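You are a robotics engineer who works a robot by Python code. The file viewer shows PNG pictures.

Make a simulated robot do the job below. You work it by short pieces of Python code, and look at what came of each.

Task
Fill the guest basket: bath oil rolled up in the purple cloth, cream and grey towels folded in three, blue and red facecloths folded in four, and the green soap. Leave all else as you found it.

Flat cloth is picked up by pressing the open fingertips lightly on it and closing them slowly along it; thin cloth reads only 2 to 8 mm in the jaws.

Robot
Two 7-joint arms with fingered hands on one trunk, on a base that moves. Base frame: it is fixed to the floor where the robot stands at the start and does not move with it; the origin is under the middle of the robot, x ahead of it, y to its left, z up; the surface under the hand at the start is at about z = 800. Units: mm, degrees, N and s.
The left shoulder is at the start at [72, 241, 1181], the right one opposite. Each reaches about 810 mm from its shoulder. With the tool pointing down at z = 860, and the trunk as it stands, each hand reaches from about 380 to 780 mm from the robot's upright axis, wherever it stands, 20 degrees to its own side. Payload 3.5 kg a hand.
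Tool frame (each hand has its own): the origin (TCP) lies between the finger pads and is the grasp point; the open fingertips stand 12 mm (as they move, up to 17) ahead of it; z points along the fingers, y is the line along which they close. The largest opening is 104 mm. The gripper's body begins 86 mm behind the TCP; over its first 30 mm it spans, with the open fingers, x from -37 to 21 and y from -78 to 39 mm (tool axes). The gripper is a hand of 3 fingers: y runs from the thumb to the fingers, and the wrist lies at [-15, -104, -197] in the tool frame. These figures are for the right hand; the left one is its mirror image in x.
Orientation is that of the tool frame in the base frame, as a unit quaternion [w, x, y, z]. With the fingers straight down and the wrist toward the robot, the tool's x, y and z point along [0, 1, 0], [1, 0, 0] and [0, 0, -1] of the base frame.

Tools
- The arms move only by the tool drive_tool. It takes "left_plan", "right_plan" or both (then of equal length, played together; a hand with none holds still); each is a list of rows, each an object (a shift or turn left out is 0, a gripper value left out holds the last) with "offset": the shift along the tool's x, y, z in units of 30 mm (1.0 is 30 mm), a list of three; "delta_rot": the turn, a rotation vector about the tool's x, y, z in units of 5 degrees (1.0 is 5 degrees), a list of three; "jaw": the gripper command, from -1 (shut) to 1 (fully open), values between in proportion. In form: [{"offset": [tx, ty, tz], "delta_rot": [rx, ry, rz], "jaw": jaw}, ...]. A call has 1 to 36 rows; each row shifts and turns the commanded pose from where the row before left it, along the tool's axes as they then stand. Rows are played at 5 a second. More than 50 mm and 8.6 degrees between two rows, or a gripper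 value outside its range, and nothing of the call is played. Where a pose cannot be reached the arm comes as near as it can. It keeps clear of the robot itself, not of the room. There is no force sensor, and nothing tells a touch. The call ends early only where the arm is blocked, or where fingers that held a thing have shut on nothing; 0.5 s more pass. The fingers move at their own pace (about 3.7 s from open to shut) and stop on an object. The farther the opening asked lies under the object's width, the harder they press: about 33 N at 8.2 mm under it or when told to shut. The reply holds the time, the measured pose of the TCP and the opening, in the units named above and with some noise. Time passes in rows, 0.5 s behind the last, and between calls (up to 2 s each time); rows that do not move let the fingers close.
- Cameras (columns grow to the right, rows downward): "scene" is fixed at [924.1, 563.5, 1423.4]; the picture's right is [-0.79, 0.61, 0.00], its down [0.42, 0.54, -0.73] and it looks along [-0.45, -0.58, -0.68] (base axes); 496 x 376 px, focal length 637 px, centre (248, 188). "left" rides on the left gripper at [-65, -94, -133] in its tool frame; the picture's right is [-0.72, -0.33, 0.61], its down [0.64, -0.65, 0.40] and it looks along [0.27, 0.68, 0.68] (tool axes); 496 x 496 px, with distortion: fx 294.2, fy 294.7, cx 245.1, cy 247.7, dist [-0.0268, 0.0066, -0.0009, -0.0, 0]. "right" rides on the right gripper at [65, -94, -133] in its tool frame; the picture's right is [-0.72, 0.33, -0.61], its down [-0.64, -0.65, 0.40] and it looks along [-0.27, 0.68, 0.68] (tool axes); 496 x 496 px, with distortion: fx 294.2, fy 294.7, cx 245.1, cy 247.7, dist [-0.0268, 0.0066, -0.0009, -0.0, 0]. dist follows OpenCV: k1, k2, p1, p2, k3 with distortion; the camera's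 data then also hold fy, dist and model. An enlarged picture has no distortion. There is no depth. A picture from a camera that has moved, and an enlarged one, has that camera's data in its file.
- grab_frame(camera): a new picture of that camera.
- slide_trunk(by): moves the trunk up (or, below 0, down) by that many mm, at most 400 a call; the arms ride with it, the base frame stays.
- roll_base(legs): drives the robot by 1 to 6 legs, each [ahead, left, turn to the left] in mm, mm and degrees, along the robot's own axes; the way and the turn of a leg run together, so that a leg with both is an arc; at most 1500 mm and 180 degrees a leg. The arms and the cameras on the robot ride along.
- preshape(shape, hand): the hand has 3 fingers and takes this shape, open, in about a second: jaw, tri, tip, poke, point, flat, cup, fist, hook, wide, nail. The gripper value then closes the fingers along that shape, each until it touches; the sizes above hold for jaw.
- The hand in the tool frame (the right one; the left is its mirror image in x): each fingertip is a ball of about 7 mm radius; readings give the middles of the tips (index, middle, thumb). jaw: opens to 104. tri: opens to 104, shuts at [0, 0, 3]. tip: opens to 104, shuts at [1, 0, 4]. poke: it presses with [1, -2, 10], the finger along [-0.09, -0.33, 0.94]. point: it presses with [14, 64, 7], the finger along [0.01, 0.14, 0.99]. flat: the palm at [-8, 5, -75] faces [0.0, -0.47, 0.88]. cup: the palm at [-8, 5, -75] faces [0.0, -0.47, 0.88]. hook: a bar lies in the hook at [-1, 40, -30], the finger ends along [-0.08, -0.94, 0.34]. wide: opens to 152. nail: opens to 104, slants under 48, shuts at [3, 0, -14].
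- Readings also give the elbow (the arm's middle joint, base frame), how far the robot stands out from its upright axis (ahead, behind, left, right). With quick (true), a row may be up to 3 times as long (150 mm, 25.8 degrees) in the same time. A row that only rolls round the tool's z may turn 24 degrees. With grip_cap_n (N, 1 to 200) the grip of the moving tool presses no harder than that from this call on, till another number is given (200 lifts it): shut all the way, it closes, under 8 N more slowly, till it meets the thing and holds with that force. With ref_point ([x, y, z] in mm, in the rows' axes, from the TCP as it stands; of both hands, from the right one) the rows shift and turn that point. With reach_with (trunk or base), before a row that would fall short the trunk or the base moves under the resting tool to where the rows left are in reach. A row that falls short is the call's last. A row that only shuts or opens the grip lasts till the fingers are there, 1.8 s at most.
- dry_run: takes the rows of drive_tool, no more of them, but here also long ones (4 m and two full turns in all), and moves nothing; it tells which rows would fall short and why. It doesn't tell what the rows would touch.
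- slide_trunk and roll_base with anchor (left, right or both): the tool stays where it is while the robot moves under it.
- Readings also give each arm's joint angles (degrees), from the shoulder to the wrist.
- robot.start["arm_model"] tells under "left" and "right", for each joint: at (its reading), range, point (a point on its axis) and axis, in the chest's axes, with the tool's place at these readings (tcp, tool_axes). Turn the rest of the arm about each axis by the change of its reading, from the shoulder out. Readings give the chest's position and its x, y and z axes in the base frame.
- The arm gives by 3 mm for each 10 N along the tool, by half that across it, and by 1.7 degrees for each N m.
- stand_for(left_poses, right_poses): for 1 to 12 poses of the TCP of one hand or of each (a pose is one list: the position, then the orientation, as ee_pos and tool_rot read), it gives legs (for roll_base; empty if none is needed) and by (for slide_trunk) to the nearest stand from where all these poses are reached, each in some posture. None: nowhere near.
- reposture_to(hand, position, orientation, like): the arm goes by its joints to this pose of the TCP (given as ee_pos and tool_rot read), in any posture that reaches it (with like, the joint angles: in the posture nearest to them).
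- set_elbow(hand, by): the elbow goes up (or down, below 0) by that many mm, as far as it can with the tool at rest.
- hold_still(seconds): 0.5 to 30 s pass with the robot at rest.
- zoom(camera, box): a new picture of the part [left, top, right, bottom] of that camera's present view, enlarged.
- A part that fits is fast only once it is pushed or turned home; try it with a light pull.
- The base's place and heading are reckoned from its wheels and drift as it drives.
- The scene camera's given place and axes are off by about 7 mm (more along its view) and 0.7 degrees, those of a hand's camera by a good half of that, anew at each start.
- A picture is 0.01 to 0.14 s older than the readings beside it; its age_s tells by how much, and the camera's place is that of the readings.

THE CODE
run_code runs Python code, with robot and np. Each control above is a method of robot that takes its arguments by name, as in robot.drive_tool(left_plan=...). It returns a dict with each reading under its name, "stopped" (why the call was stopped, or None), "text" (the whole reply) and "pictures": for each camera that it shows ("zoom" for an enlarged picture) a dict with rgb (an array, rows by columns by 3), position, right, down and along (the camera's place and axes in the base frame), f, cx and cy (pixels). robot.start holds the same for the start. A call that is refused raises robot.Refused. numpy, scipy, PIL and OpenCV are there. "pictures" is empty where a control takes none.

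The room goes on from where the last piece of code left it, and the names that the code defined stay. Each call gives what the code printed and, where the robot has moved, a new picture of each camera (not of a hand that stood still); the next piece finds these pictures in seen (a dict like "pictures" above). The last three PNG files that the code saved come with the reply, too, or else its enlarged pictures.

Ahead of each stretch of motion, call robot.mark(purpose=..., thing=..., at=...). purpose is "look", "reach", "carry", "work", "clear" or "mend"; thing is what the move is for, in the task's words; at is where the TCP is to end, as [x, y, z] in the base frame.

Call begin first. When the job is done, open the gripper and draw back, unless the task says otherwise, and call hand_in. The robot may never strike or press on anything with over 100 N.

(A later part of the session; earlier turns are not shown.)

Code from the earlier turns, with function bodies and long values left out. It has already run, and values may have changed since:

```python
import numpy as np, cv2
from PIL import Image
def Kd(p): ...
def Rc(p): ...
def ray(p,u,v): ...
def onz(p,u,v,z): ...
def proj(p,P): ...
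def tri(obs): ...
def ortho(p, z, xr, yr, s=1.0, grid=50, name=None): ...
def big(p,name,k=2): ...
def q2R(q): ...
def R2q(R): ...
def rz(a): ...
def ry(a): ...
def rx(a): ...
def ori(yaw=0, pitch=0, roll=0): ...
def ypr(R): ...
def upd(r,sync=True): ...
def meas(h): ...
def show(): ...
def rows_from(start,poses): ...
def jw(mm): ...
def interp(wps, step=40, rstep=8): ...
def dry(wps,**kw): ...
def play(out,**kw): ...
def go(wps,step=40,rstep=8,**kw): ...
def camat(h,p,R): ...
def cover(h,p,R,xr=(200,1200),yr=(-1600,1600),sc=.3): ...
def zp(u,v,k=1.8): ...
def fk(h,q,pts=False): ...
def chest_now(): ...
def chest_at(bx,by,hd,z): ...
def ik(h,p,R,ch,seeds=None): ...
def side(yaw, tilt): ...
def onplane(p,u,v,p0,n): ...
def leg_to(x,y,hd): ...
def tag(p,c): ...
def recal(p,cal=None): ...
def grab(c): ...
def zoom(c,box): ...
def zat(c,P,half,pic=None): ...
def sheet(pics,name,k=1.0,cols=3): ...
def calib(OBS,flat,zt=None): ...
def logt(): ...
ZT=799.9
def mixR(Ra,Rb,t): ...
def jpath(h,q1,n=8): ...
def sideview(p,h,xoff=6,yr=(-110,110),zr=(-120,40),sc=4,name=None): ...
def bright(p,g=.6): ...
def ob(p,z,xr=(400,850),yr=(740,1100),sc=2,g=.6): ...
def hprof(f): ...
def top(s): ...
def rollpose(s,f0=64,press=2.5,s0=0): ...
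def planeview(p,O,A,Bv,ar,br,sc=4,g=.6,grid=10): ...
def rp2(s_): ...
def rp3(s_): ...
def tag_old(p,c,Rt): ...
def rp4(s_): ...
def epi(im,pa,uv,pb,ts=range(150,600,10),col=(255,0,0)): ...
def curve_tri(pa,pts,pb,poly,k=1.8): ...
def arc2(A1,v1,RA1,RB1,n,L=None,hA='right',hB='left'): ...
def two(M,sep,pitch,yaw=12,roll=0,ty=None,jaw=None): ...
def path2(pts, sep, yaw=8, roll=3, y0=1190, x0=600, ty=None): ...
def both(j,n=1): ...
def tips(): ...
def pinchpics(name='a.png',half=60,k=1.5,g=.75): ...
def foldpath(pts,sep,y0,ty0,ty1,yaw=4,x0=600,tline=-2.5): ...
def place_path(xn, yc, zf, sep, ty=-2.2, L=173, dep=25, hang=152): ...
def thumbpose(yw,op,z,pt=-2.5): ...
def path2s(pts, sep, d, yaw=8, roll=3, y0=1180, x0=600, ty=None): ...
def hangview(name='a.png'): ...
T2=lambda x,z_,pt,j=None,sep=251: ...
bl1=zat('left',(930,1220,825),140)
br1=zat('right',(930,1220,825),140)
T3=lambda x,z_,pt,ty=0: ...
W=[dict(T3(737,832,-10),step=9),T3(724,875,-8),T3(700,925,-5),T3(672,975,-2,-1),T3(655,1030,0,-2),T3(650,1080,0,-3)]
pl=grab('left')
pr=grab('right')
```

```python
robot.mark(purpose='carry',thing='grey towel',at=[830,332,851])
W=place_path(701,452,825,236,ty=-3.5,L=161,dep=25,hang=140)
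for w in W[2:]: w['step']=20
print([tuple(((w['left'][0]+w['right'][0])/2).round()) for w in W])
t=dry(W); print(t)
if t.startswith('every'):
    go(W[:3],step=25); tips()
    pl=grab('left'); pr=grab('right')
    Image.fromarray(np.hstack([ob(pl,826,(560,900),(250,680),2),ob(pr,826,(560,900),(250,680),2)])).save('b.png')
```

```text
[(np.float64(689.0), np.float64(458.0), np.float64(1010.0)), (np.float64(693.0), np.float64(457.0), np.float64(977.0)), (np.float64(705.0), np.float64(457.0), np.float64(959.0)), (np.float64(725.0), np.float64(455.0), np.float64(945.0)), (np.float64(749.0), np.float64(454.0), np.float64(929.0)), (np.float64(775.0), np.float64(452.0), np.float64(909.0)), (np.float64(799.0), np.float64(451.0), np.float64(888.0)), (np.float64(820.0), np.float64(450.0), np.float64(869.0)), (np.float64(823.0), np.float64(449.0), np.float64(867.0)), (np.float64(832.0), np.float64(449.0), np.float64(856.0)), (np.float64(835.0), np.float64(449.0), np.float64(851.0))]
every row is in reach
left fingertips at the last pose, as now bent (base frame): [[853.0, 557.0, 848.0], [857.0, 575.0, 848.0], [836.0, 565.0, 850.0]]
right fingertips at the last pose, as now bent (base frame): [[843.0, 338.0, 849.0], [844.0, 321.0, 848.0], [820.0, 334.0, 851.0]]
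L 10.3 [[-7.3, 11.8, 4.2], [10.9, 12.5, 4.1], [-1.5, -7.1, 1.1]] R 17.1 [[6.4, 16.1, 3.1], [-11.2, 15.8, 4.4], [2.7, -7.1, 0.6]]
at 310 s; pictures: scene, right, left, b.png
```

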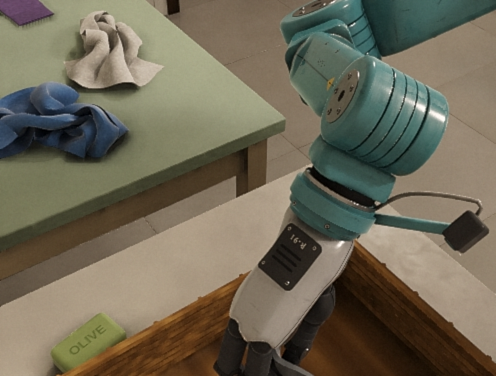

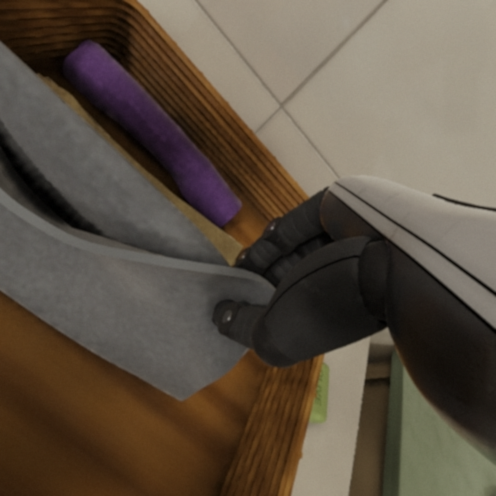

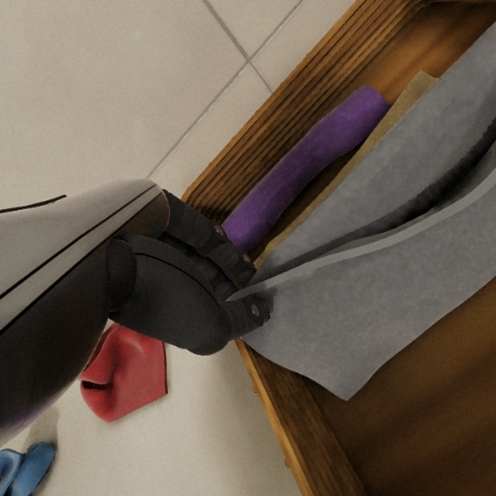

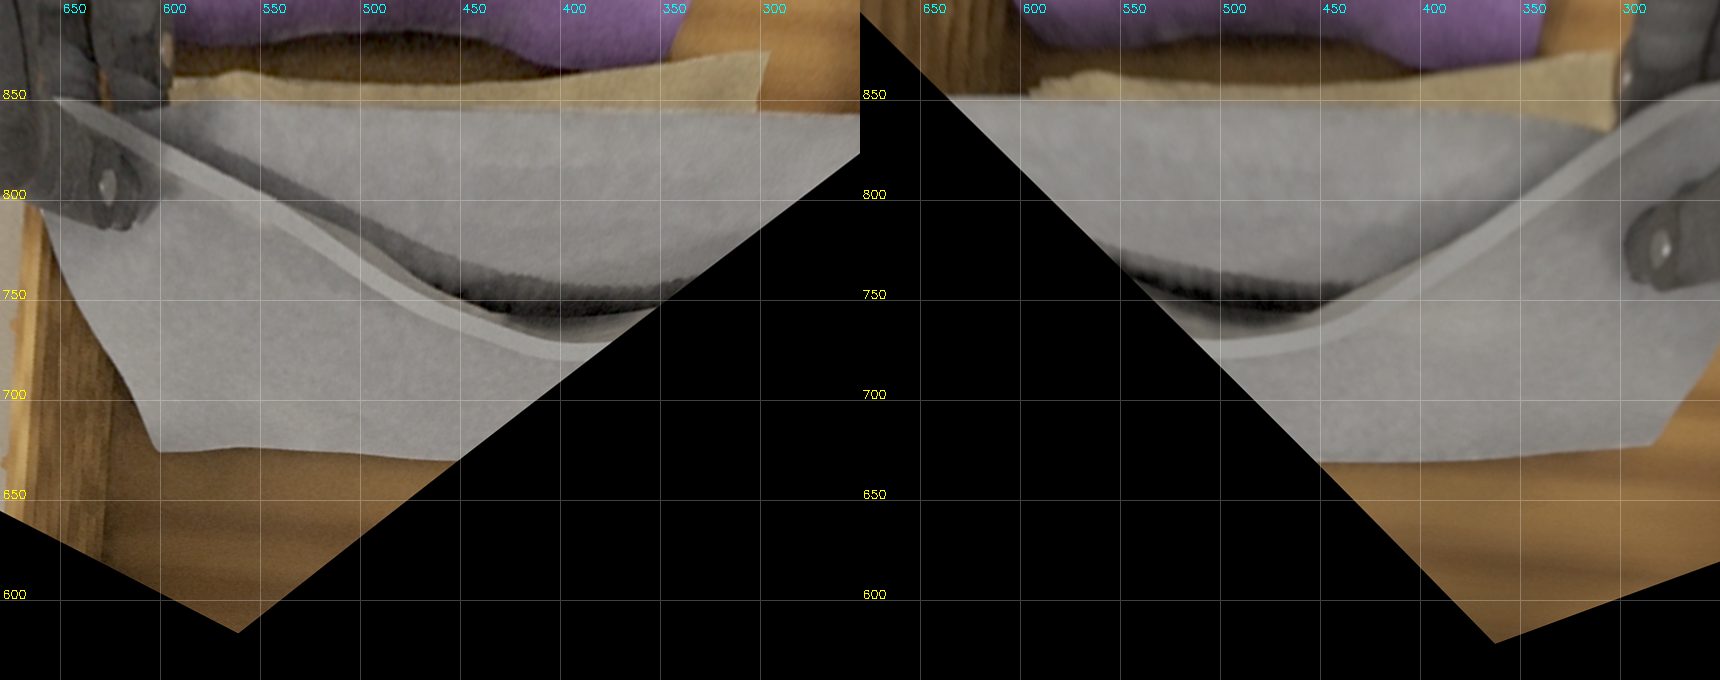

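```python
W=path2([(724,958,0),(745,940,1),(772,914,2),(798,889,3),(819,868,3),(830,856,3),(834,851,3)],236,5,0,452,781,-3.5)
for w in W: w['step']=18
W[-1]['step']=6
go(W); tips()
pl=grab('left'); pr=grab('right')
Image.fromarray(np.hstack([ob(pl,838,(620,960),(250,680),2),ob(pr,838,(620,960),(250,680),2)])).save('b.png')
```

```text
L 10.3 [[-7.3, 11.8, 4.2], [10.9, 12.5, 4.1], [-2.0, -4.3, 0.9]] R 17.1 [[6.1, 15.7, 4.4], [-11.2, 15.8, 4.4], [3.1, -5.9, -0.3]]
at 314 s; pictures: scene, right, left, b.png
```

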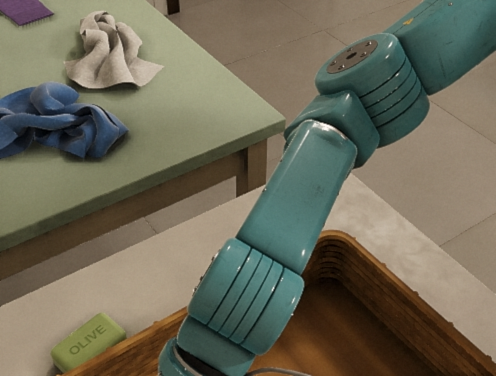

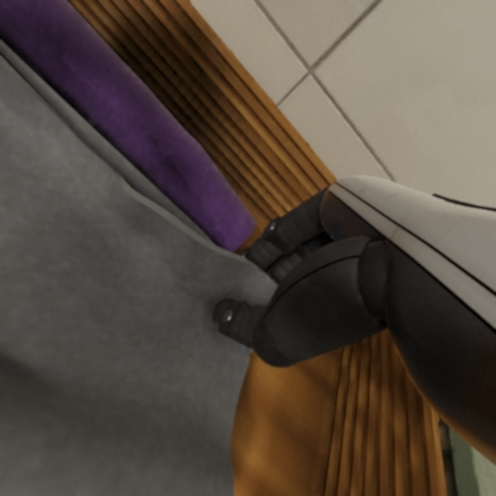

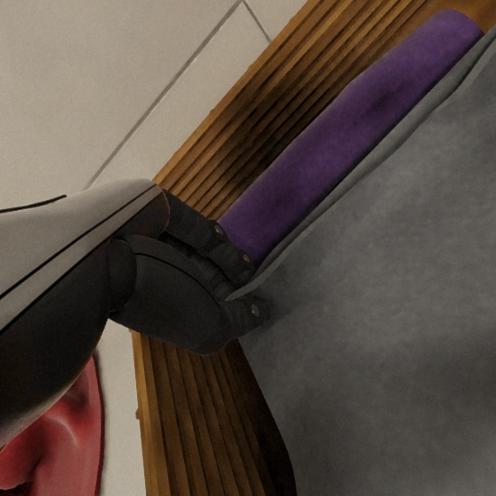

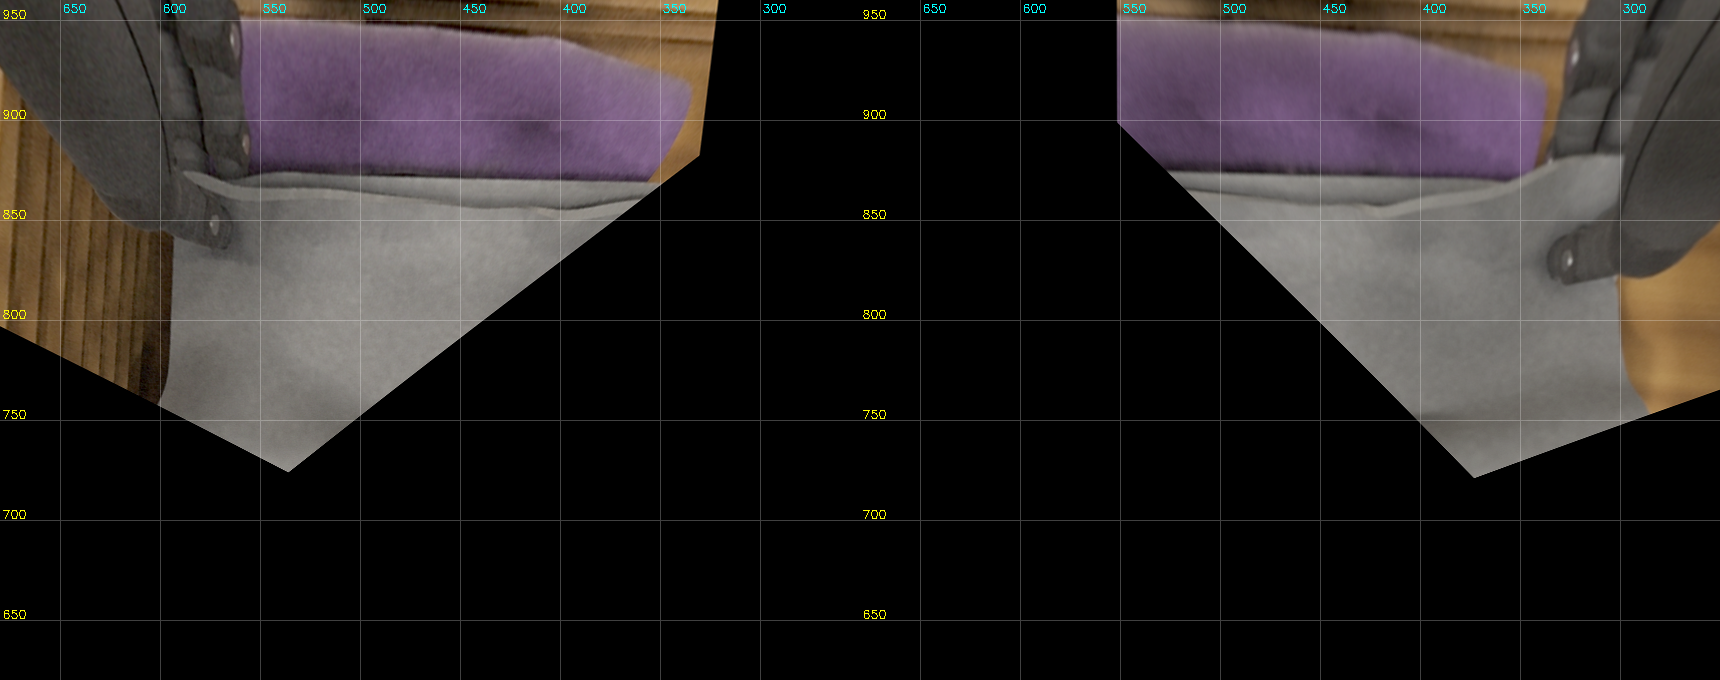

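```python
robot.mark(purpose='clear',thing='grey towel',at=[640,345,1050])
T4=lambda x,z_,pt,j=None,sep=236: two([x,452+(x-781)*np.tan(np.radians(-3.5)),z_],sep,pt,5,0,-3.5,j)
W=[dict(T4(836,851,3,jw(27)),n=3),dict(T4(843,860,2,jw(27)),step=6),dict(T4(848,880,1),step=10),dict(T4(838,925,0,jw(42)),step=22),T4(760,1000,-2),T4(650,1050,-4)]
go(W,step=36); tips()
pl=grab('left'); pr=grab('right')
Image.fromarray(np.hstack([ob(pl,835,(500,1020),(180,680),1.8),ob(pr,835,(500,1020),(180,680),1.8)])).save('b.png')
zl=zat('left',(790,450,835),200); zr=zat('right',(790,450,835),200)
sheet([bright(zl,.8),bright(zr,.8)],'a.png',1.9,2)
```

```text
L 41.0 [[-6.0, 28.2, 3.3], [10.8, 28.0, 3.6], [0.6, -28.9, 3.2]] R 39.9 [[6.2, 28.5, 4.3], [-11.6, 28.5, 4.1], [0.5, -28.8, 2.8]]
at 319 s; pictures: scene, right, left, b.png, a.png
```

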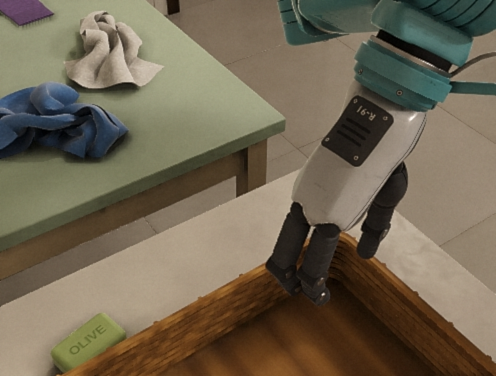

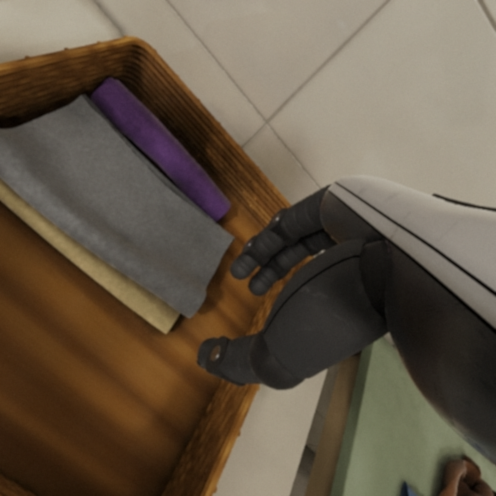

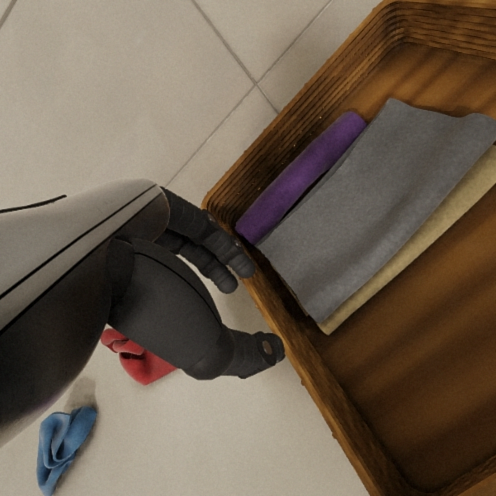

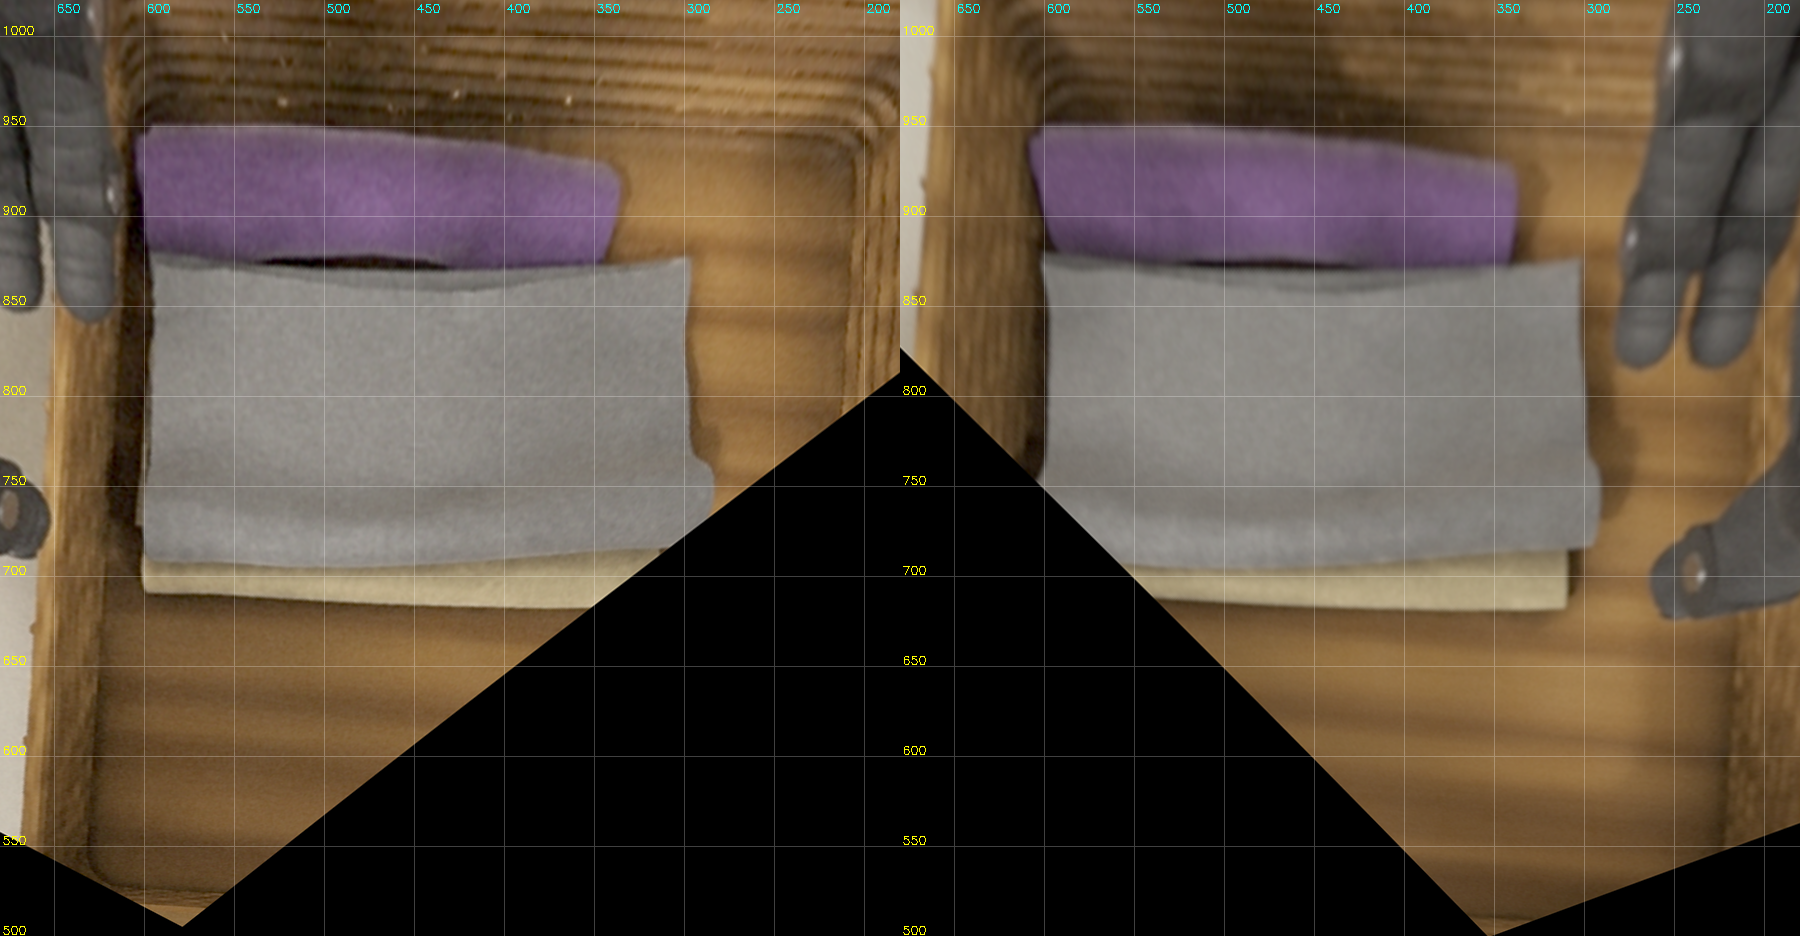

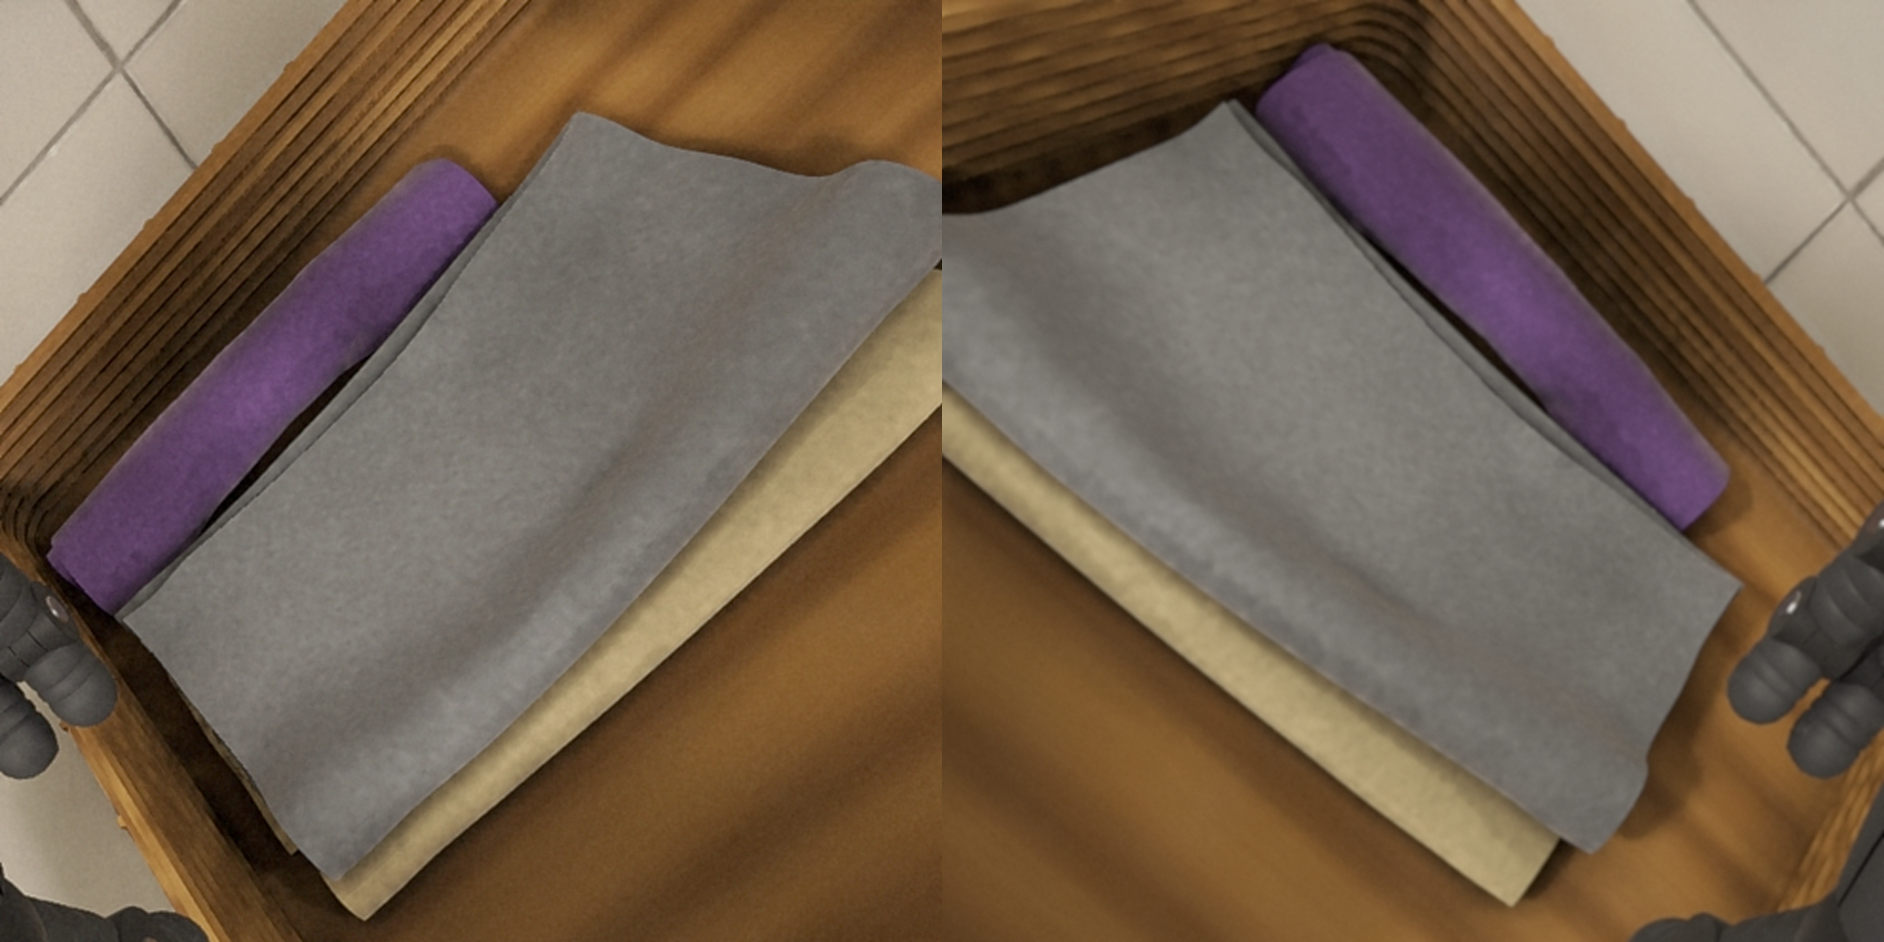

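```python
k=1.9
for nm,a,b in (('A',(779,55),(1758-942,605)),('B',(857,224),(1660-942,725)),('D',(555,697),(1163-942,402))):
    print(nm,tri([(bl1,*zp(*a,k)),(br1,*zp(*b,k))]))
polyR=[(1758,605),(1758,530),(1742,430),(1700,325),(1640,255),(1540,175),(1400,115),(1260,62),(1130,33),(1070,40),(1020,72),(942,68)]
E=curve_tri(bl1,[(740,56),(690,66),(620,92),(550,122),(490,160),(430,215),(380,295),(340,380),(305,480),(275,590),(261,690),(268,755),(295,812)],br1,[(u-942,v) for u,v in polyR],k)
print([onz(bl1,*zp(294,893,k),z_).round() for z_ in (805,815,825)])
Image.fromarray(np.hstack([ob(bl1,825,(800,1050),(1080,1380),3),ob(br1,825,(800,1050),(1080,1380),3)])).save('a.png')
rl=zat('left',(950,930,825),150)
sheet([bright(rl,.7)],'b.png',1.9,1)
```

```text
A (array([ 920.17316602, 1112.0889726 ,  854.73620699]), [0.4, 0.4])
B (array([ 918.47668361, 1105.77019229,  800.60923727]), [0.6, 0.6])
D (array([ 869.56243955, 1243.00561368,  804.70558123]), [0.5, 0.5])
(740, 56) [ 924.5 1118.2  858.6] 0.4
(690, 66) [ 934.  1125.   859.7] 0.1
(620, 92) [ 821.7 1186.7  947.8] 0.2
(550, 122) [ 849.7 1187.   933.9] 0.1
(490, 160) [ 893.7 1185.3  908.6] 0.1
(430, 215) [1004.6 1176.3  839.2] 0.1
(380, 295) [ 948.8 1208.5  870.7] 0.2
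(340, 380) [ 949.2 1228.9  862.6] 0.2
(305, 480) [ 947.6 1252.8  850.9] 0.1
(275, 590) [ 939.9 1279.5  839. ] 0.3
(261, 690) [ 926.5 1301.9  828.8] 0.3
(268, 755) [ 914.6 1313.4  820.3] 0.6
(295, 812) [ 899.9 1318.8  810.7] 0.4
[array([ 883., 1334.,  805.]), array([ 874., 1331.,  815.]), array([ 865., 1327.,  825.])]
at 319 s; pictures: a.png, b.png
```

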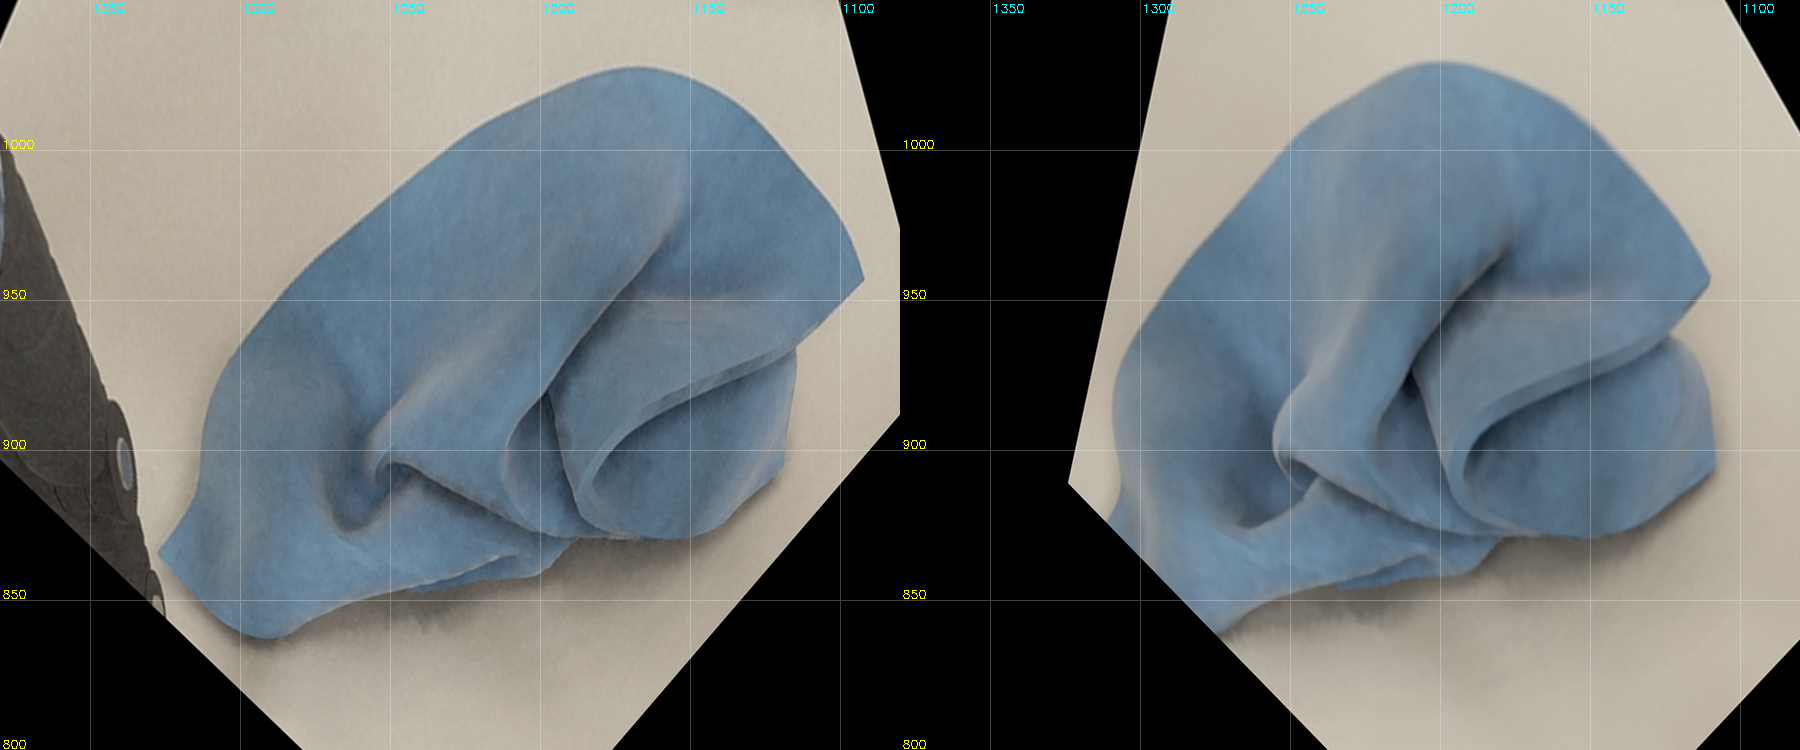

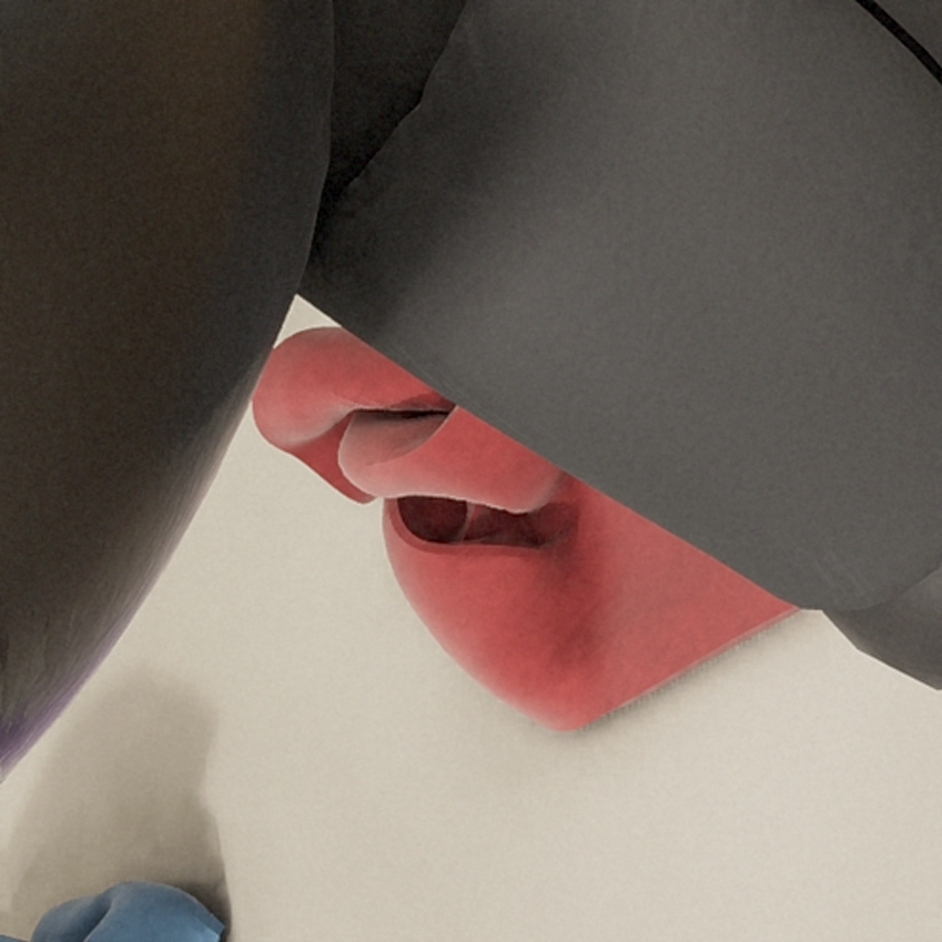

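```python
polyR2=[(1758,605),(1690,598),(1640,572),(1600,545),(1550,510),(1500,475),(1450,455),(1410,458),(1385,490)]
E2=curve_tri(bl1,[(775,90),(768,130),(745,185),(715,245),(685,305),(660,365),(652,420)],br1,[(u-942,v) for u,v in polyR2],k)
for z in (1178,1140,1108):
  for bx,by,hd in ((195,1215,-4),(195,1215,2),(195,1260,2)):
    ch=chest_at(bx,by,hd,z)
    o=[]
    for h,p,R in (('right',(928,1128,852),ori(5,-10,25)),('right',(928,1128,852),ori(-10,-15,25)),('right',(928,1128,852),ori(-25,-15,15)),('left',(882,1306,812),ori(40,-1))):
        e,q,el=ik(h,p,R,ch); o.append((e,q[3]))
    print(z,bx,by,hd,o)
```

```text
(775, 90) [ 913.7 1118.5  853.6] 0.0
(768, 130) [ 910.7 1124.2  849.7] 0.1
(745, 185) [ 904.8 1135.9  848.4] 0.0
(715, 245) [ 891.1 1152.8  854.6] 0.1
(685, 305) [ 874.  1170.3  864.5] 0.1
(660, 365) [ 870.3 1181.4  860.9] 0.3
(652, 420) [ 870.  1188.2  851.2] 0.3
1178 195 1215 -4 [(34.7, np.float64(11.0)), (29.7, np.float64(11.0)), (30.9, np.float64(11.0)), (0.0, np.float64(34.0))]
1178 195 1215 2 [(16.1, np.float64(11.0)), (10.7, np.float64(11.0)), (11.7, np.float64(11.0)), (9.9, np.float64(11.0))]
1178 195 1260 2 [(14.5, np.float64(11.0)), (8.3, np.float64(11.0)), (6.7, np.float64(11.0)), (22.1, np.float64(11.0))]
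1140 195 1215 -4 [(18.1, np.float64(11.0)), (13.2, np.float64(11.0)), (15.2, np.float64(11.0)), (0.0, np.float64(52.0))]
1140 195 1215 2 [(0.0, np.float64(16.0)), (0.0, np.float64(30.0)), (0.0, np.float64(27.0)), (0.0, np.float64(32.0))]
1140 195 1260 2 [(0.0, np.float64(22.0)), (0.0, np.float64(34.0)), (0.0, np.float64(35.0)), (5.7, np.float64(12.0))]
1108 195 1215 -4 [(4.8, np.float64(11.0)), (0.1, np.float64(13.0)), (2.8, np.float64(11.0)), (0.0, np.float64(62.0))]
1108 195 1215 2 [(0.0, np.float64(41.0)), (0.0, np.float64(46.0)), (0.0, np.float64(44.0)), (0.0, np.float64(48.0))]
1108 195 1260 2 [(0.0, np.float64(42.0)), (0.0, np.float64(48.0)), (0.0, np.float64(48.0)), (0.0, np.float64(33.0))]
at 319 s; pictures: none, as the robot has not moved
```

```python
robot.mark(purpose='reach',thing='blue facecloth',at=[928,1128,852])
upd(robot.roll_base(legs=[leg_to(186,1215,2)]))
upd(robot.slide_trunk(by=-72)); show()
bl=zat('left',(920,1220,825),150); br=zat('right',(920,1220,825),150)
sheet([bright(bl,.7),bright(br,.7)],'a.png',1.9,2)
pl=grab('left'); pr=grab('right')
Image.fromarray(np.hstack([ob(pl,ZT,(600,1200),(750,1700),1),ob(pr,ZT,(600,1200),(750,1700),1)])).save('b.png')
```

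```text
left [ 705.6 1358.7  979.1] ypr [-2.6 -3.6  0.1] open 41.0 jaw q [78.9, 25.0, -44.2, 115.7, 46.7, -115.3, 54.8] elb [541.0, 1582.0, 1006.0]
right [ 714.1 1124.   979.6] ypr [ 7.1 -3.8 -0. ] open 39.9 jaw q [78.9, 23.2, -44.0, 114.5, 46.0, -115.3, 53.6] elb [563.0, 891.0, 1005.0]
base [186.5, 1225.7, 1.6] trunk [-200.0, 554.0] chest [264.6, 1224.4, 1106.0] t 324.7 stopped None
at 325 s; pictures: scene, right, left, a.png, b.png
```

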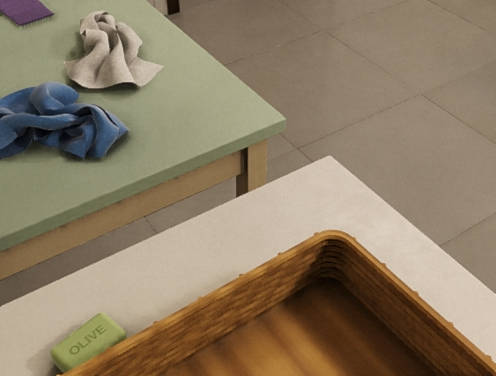

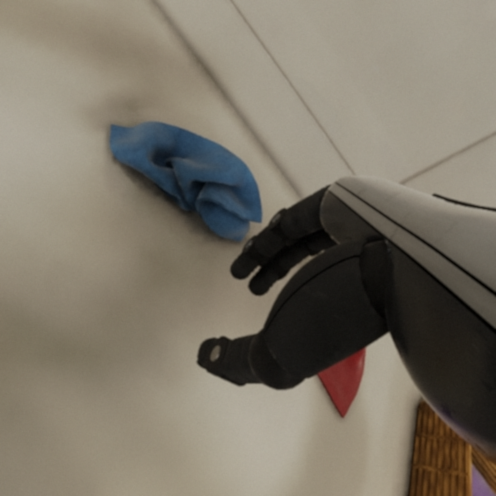

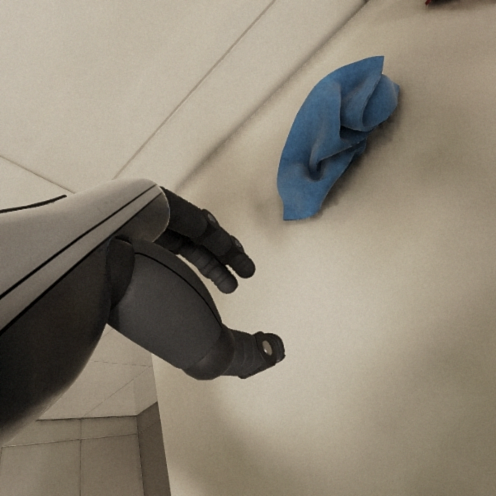

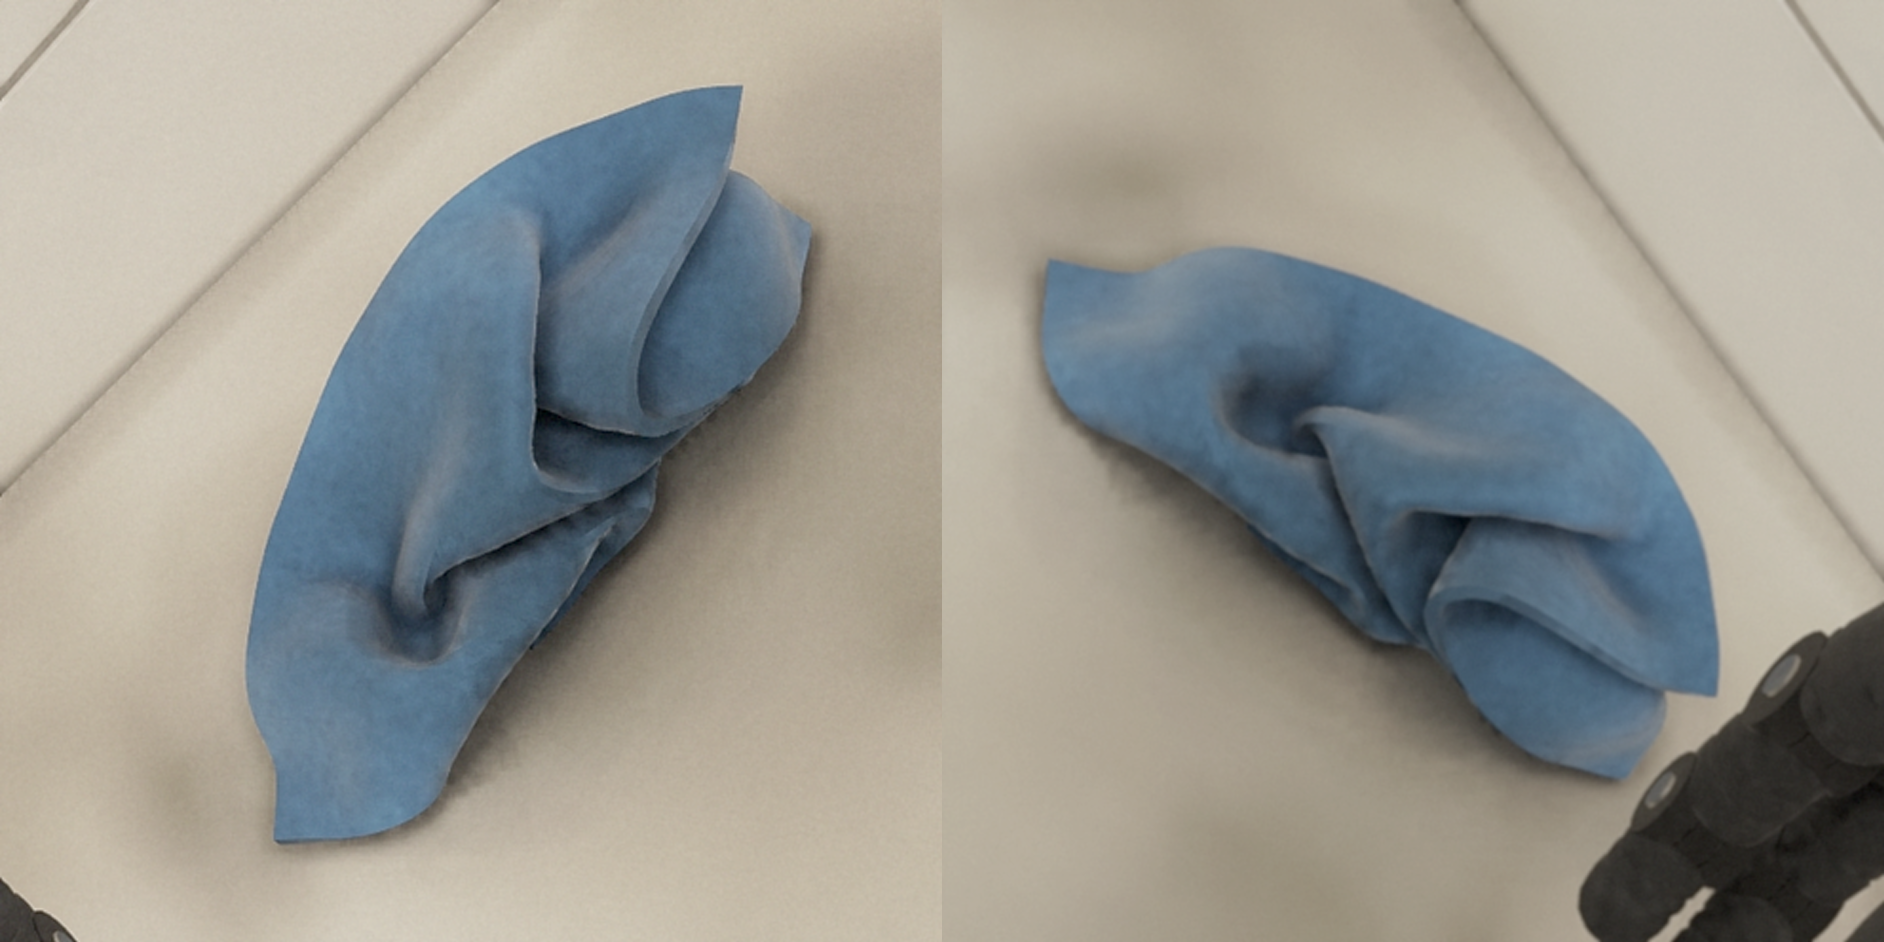

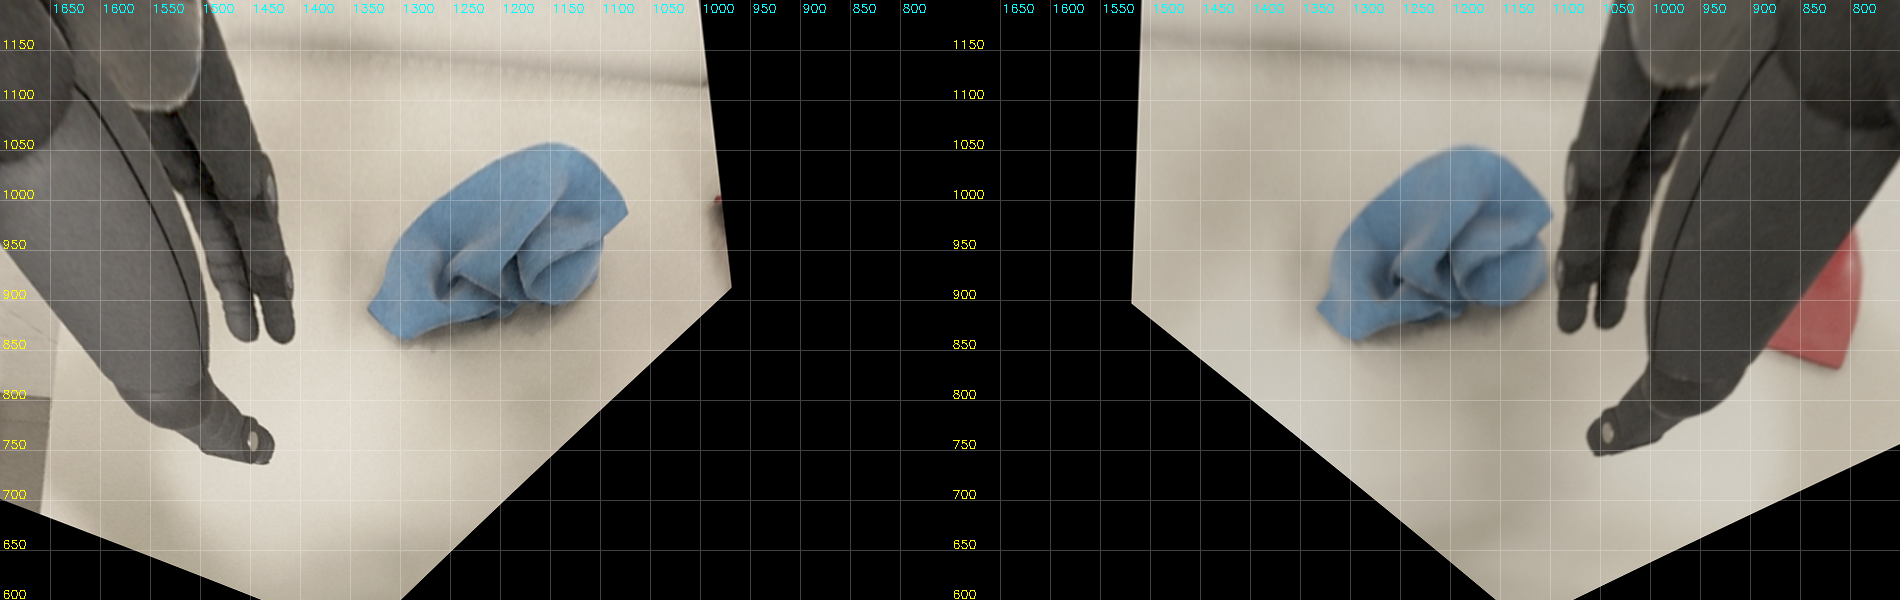

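```python
k=1.9
A=tri([(bl,*zp(742,86,k)),(br,*zp(1717-942,696,k))]); C=tri([(bl,*zp(274,840,k)),(br,*zp(1049-942,260,k))]); print(A,C)
sh=lambda L:[(u-942,v) for u,v in L]
print('far from C'); Ef=curve_tri(bl,[(276,800),(272,760),(255,720),(246,670),(252,600)],br,sh([(1049,260),(1090,268),(1130,273),(1160,265),(1190,252),(1230,246),(1290,256),(1350,277),(1420,304)]),k)
print('side from C'); Es=curve_tri(bl,[(320,841),(370,835),(410,820),(437,797)],br,sh([(1049,260),(1045,300),(1043,345),(1052,385),(1075,415),(1110,440)]),k)
print('far from A'); Ea=curve_tri(bl,[(710,87),(675,93),(640,105)],br,sh([(1717,696),(1719,650),(1714,600),(1703,550),(1685,500)]),k)
print('side from A'); Eb=curve_tri(bl,[(739,115),(733,150),(720,195)],br,sh([(1717,696),(1665,690),(1620,665),(1570,632),(1520,602)]),k)
```

```text
(array([ 924.54612671, 1109.34647151,  852.75017969]), [0.2, 0.2]) (array([ 891.2644665 , 1333.35693054,  800.63546348]), [0.1, 0.1])
far from C
(276, 800) [ 900.7 1324.7  802.9] 0.1
(272, 760) [ 910.  1317.1  807.5] 0.2
(255, 720) [ 919.6 1312.4  816. ] 0.2
(246, 670) [ 930.4 1303.8  823.9] 0.0
(252, 600) [ 949.5 1287.5  825.8] 0.1
side from C
(320, 841) [ 880.4 1323.   797.8] 0.1
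(370, 835) [ 867.8 1310.5  799.1] 0.1
(410, 820) [ 892.8 1299.3  758.8] 0.0
(437, 797) [ 856.5 1289.3  805.4] 0.0
far from A
(710, 87) [ 928.6 1114.8  856.6] 0.1
(675, 93) [ 934.4 1120.5  858.8] 0.0
(640, 105) [ 941.6 1126.2  858.7] 0.1
side from A
(739, 115) [ 918.  1116.   851.9] 0.1
(733, 150) [ 915.2 1121.8  847.3] 0.1
(720, 195) [ 887.9 1144.   864.7] 0.1
at 325 s; pictures: none, as the robot has not moved
```

```python
RA=ori(-35,-13,0); PA=np.array([924,1138,856.])
W=[{'right':([840,1130,940],ori(-15,-8),jw(44)),'left':([790,1375,945],ori(5,-2),jw(38))},
   {'right':(PA-RA[:,2]*38,RA),'left':([850,1385,905],ori(12,-2))}]
t=dry(W+[{'right':(PA,RA)}]); print(t)
if t.startswith('every'):
    robot.mark(purpose='reach',thing='blue facecloth',at=[float(v) for v in PA])
    go(W,step=34); show()
    bl=zat('left',(925,1135,855),70); br=zat('right',(925,1135,855),60)
    sheet([bright(bl,.7),bright(br,.7)],'a.png',1.9,2)
```

```text
right hand would fall short: row 2, 3 (row 2: the arm is stretched; short by 23.0 mm and 5.0 degrees; the last pose is in reach with the trunk moved by -50.0 mm; with reach_with the robot looks for a place from which the rows are in reach)
left fingertips at the last pose, as now bent (base frame): [[879.0, 1384.0, 898.0], [875.0, 1401.0, 898.0], [822.0, 1378.0, 901.0]]
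right fingertips at the last pose, as now bent (base frame): [[950.0, 1126.0, 844.0], [940.0, 1113.0, 844.0], [901.0, 1153.0, 858.0]]
at 325 s; pictures: scene
```

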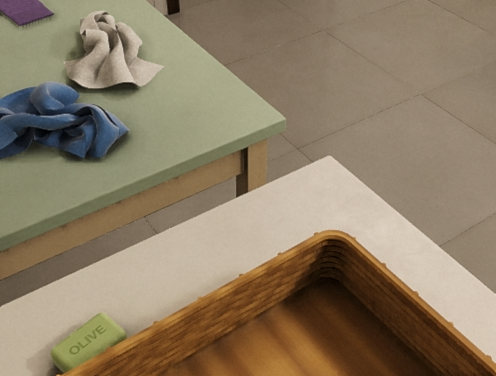

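```python
PA=np.array([924,1138,854.])
for yw,pt,rl_ in ((-35,-8,0),(-35,-5,0),(-25,-7,0),(-25,-7,12),(-30,-3,0),(-20,-5,15)):
    RA=ori(yw,pt,rl_)
    W=[{'right':([840,1130,940],ori(-15,-4),jw(44))},{'right':(PA-RA[:,2]*34,RA)},{'right':(PA,RA)}]
    print(yw,pt,rl_,dry(W)[:110],ik('right',PA-RA[:,2]*34,RA,chest_now())[:2])
```

```text
-35 -8 0 right hand would fall short: row 2, 3 (row 2: the arm is stretched; short by 11.0 mm and 2.0 degrees; the last (8.0, array([102., -11., -83.,  11.,  57., -74.,  62.]))
-35 -5 0 right hand would fall short: row 2, 3 (row 2: the arm is stretched; short by 4.0 mm and 1.0 degrees; the last  (2.8, array([101., -12., -82.,  11.,  53., -74.,  64.]))
-25 -7 0 every row is in reach
right fingertips at the last pose, as now bent (base frame): [[952.0, 1131.0, 845.0], [9 (0.8, array([101., -10., -79.,  12.,  55., -71.,  52.]))
-25 -7 12 every row is in reach
right fingertips at the last pose, as now bent (base frame): [[953.0, 1131.0, 846.0], [9 (0.0, array([ 94.,  10., -70.,  48.,  49., -74.,  69.]))
-30 -3 0 every row is in reach
right fingertips at the last pose, as now bent (base frame): [[952.0, 1128.0, 847.0], [9 (0.0, array([ 99.,  -4., -80.,  28.,  48., -77.,  66.]))
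-20 -5 15 every row is in reach
right fingertips at the last pose, as now bent (base frame): [[953.0, 1134.0, 848.0], [9 (0.0, array([ 91.,  15., -69.,  56.,  49., -71.,  67.]))
at 325 s; pictures: scene
```

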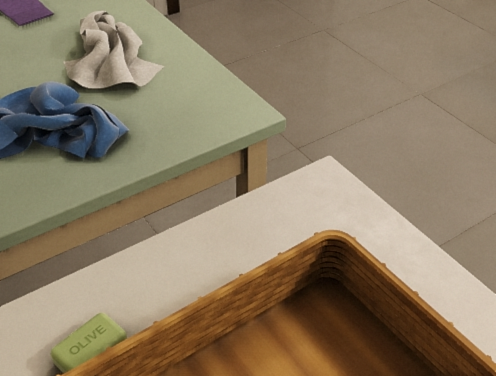

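```python
RA=ori(-28,-11,16); PA=np.array([924,1137,855.])
W=[{'right':([835,1120,942],ori(-12,-7,8),jw(44)),'left':([790,1375,945],ori(5,-2),jw(38))},
   {'right':(PA-RA[:,2]*38,RA),'left':([850,1385,905],ori(12,-2))}]
t=dry(W+[{'right':(PA,RA)}]); print(t)
if t.startswith('every'):
    robot.mark(purpose='reach',thing='blue facecloth',at=[float(v) for v in PA])
    go(W,step=34); show()
    bl=zat('left',(925,1135,855),70); br=zat('right',(925,1135,855),60)
    sheet([bright(bl,.7),bright(br,.7)],'a.png',1.9,2)
```

```text
every row is in reach
left fingertips at the last pose, as now bent (base frame): [[879.0, 1384.0, 898.0], [875.0, 1401.0, 898.0], [822.0, 1378.0, 901.0]]
right fingertips at the last pose, as now bent (base frame): [[952.0, 1129.0, 846.0], [944.0, 1115.0, 841.0], [900.0, 1150.0, 856.0]]
left [ 850.3 1385.1  903.5] ypr [11.8 -2.4  0.1] open 38.0 jaw q [82.9, 20.5, -56.4, 79.7, 36.1, -91.3, 53.3] elb [555.0, 1557.0, 1017.0]
right [ 926.1 1122.9  889.5] ypr [-28.  -11.1  15.8] open 42.6 jaw q [87.9, 8.2, -51.9, 47.4, 38.1, -79.2, 65.2] elb [589.0, 972.0, 1040.0]
base [186.6, 1225.7, 1.6] trunk [-200.0, 554.0] chest [265.7, 1224.3, 1105.2] t 327.4 stopped None
at 327 s; pictures: scene, right, left, a.png
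```

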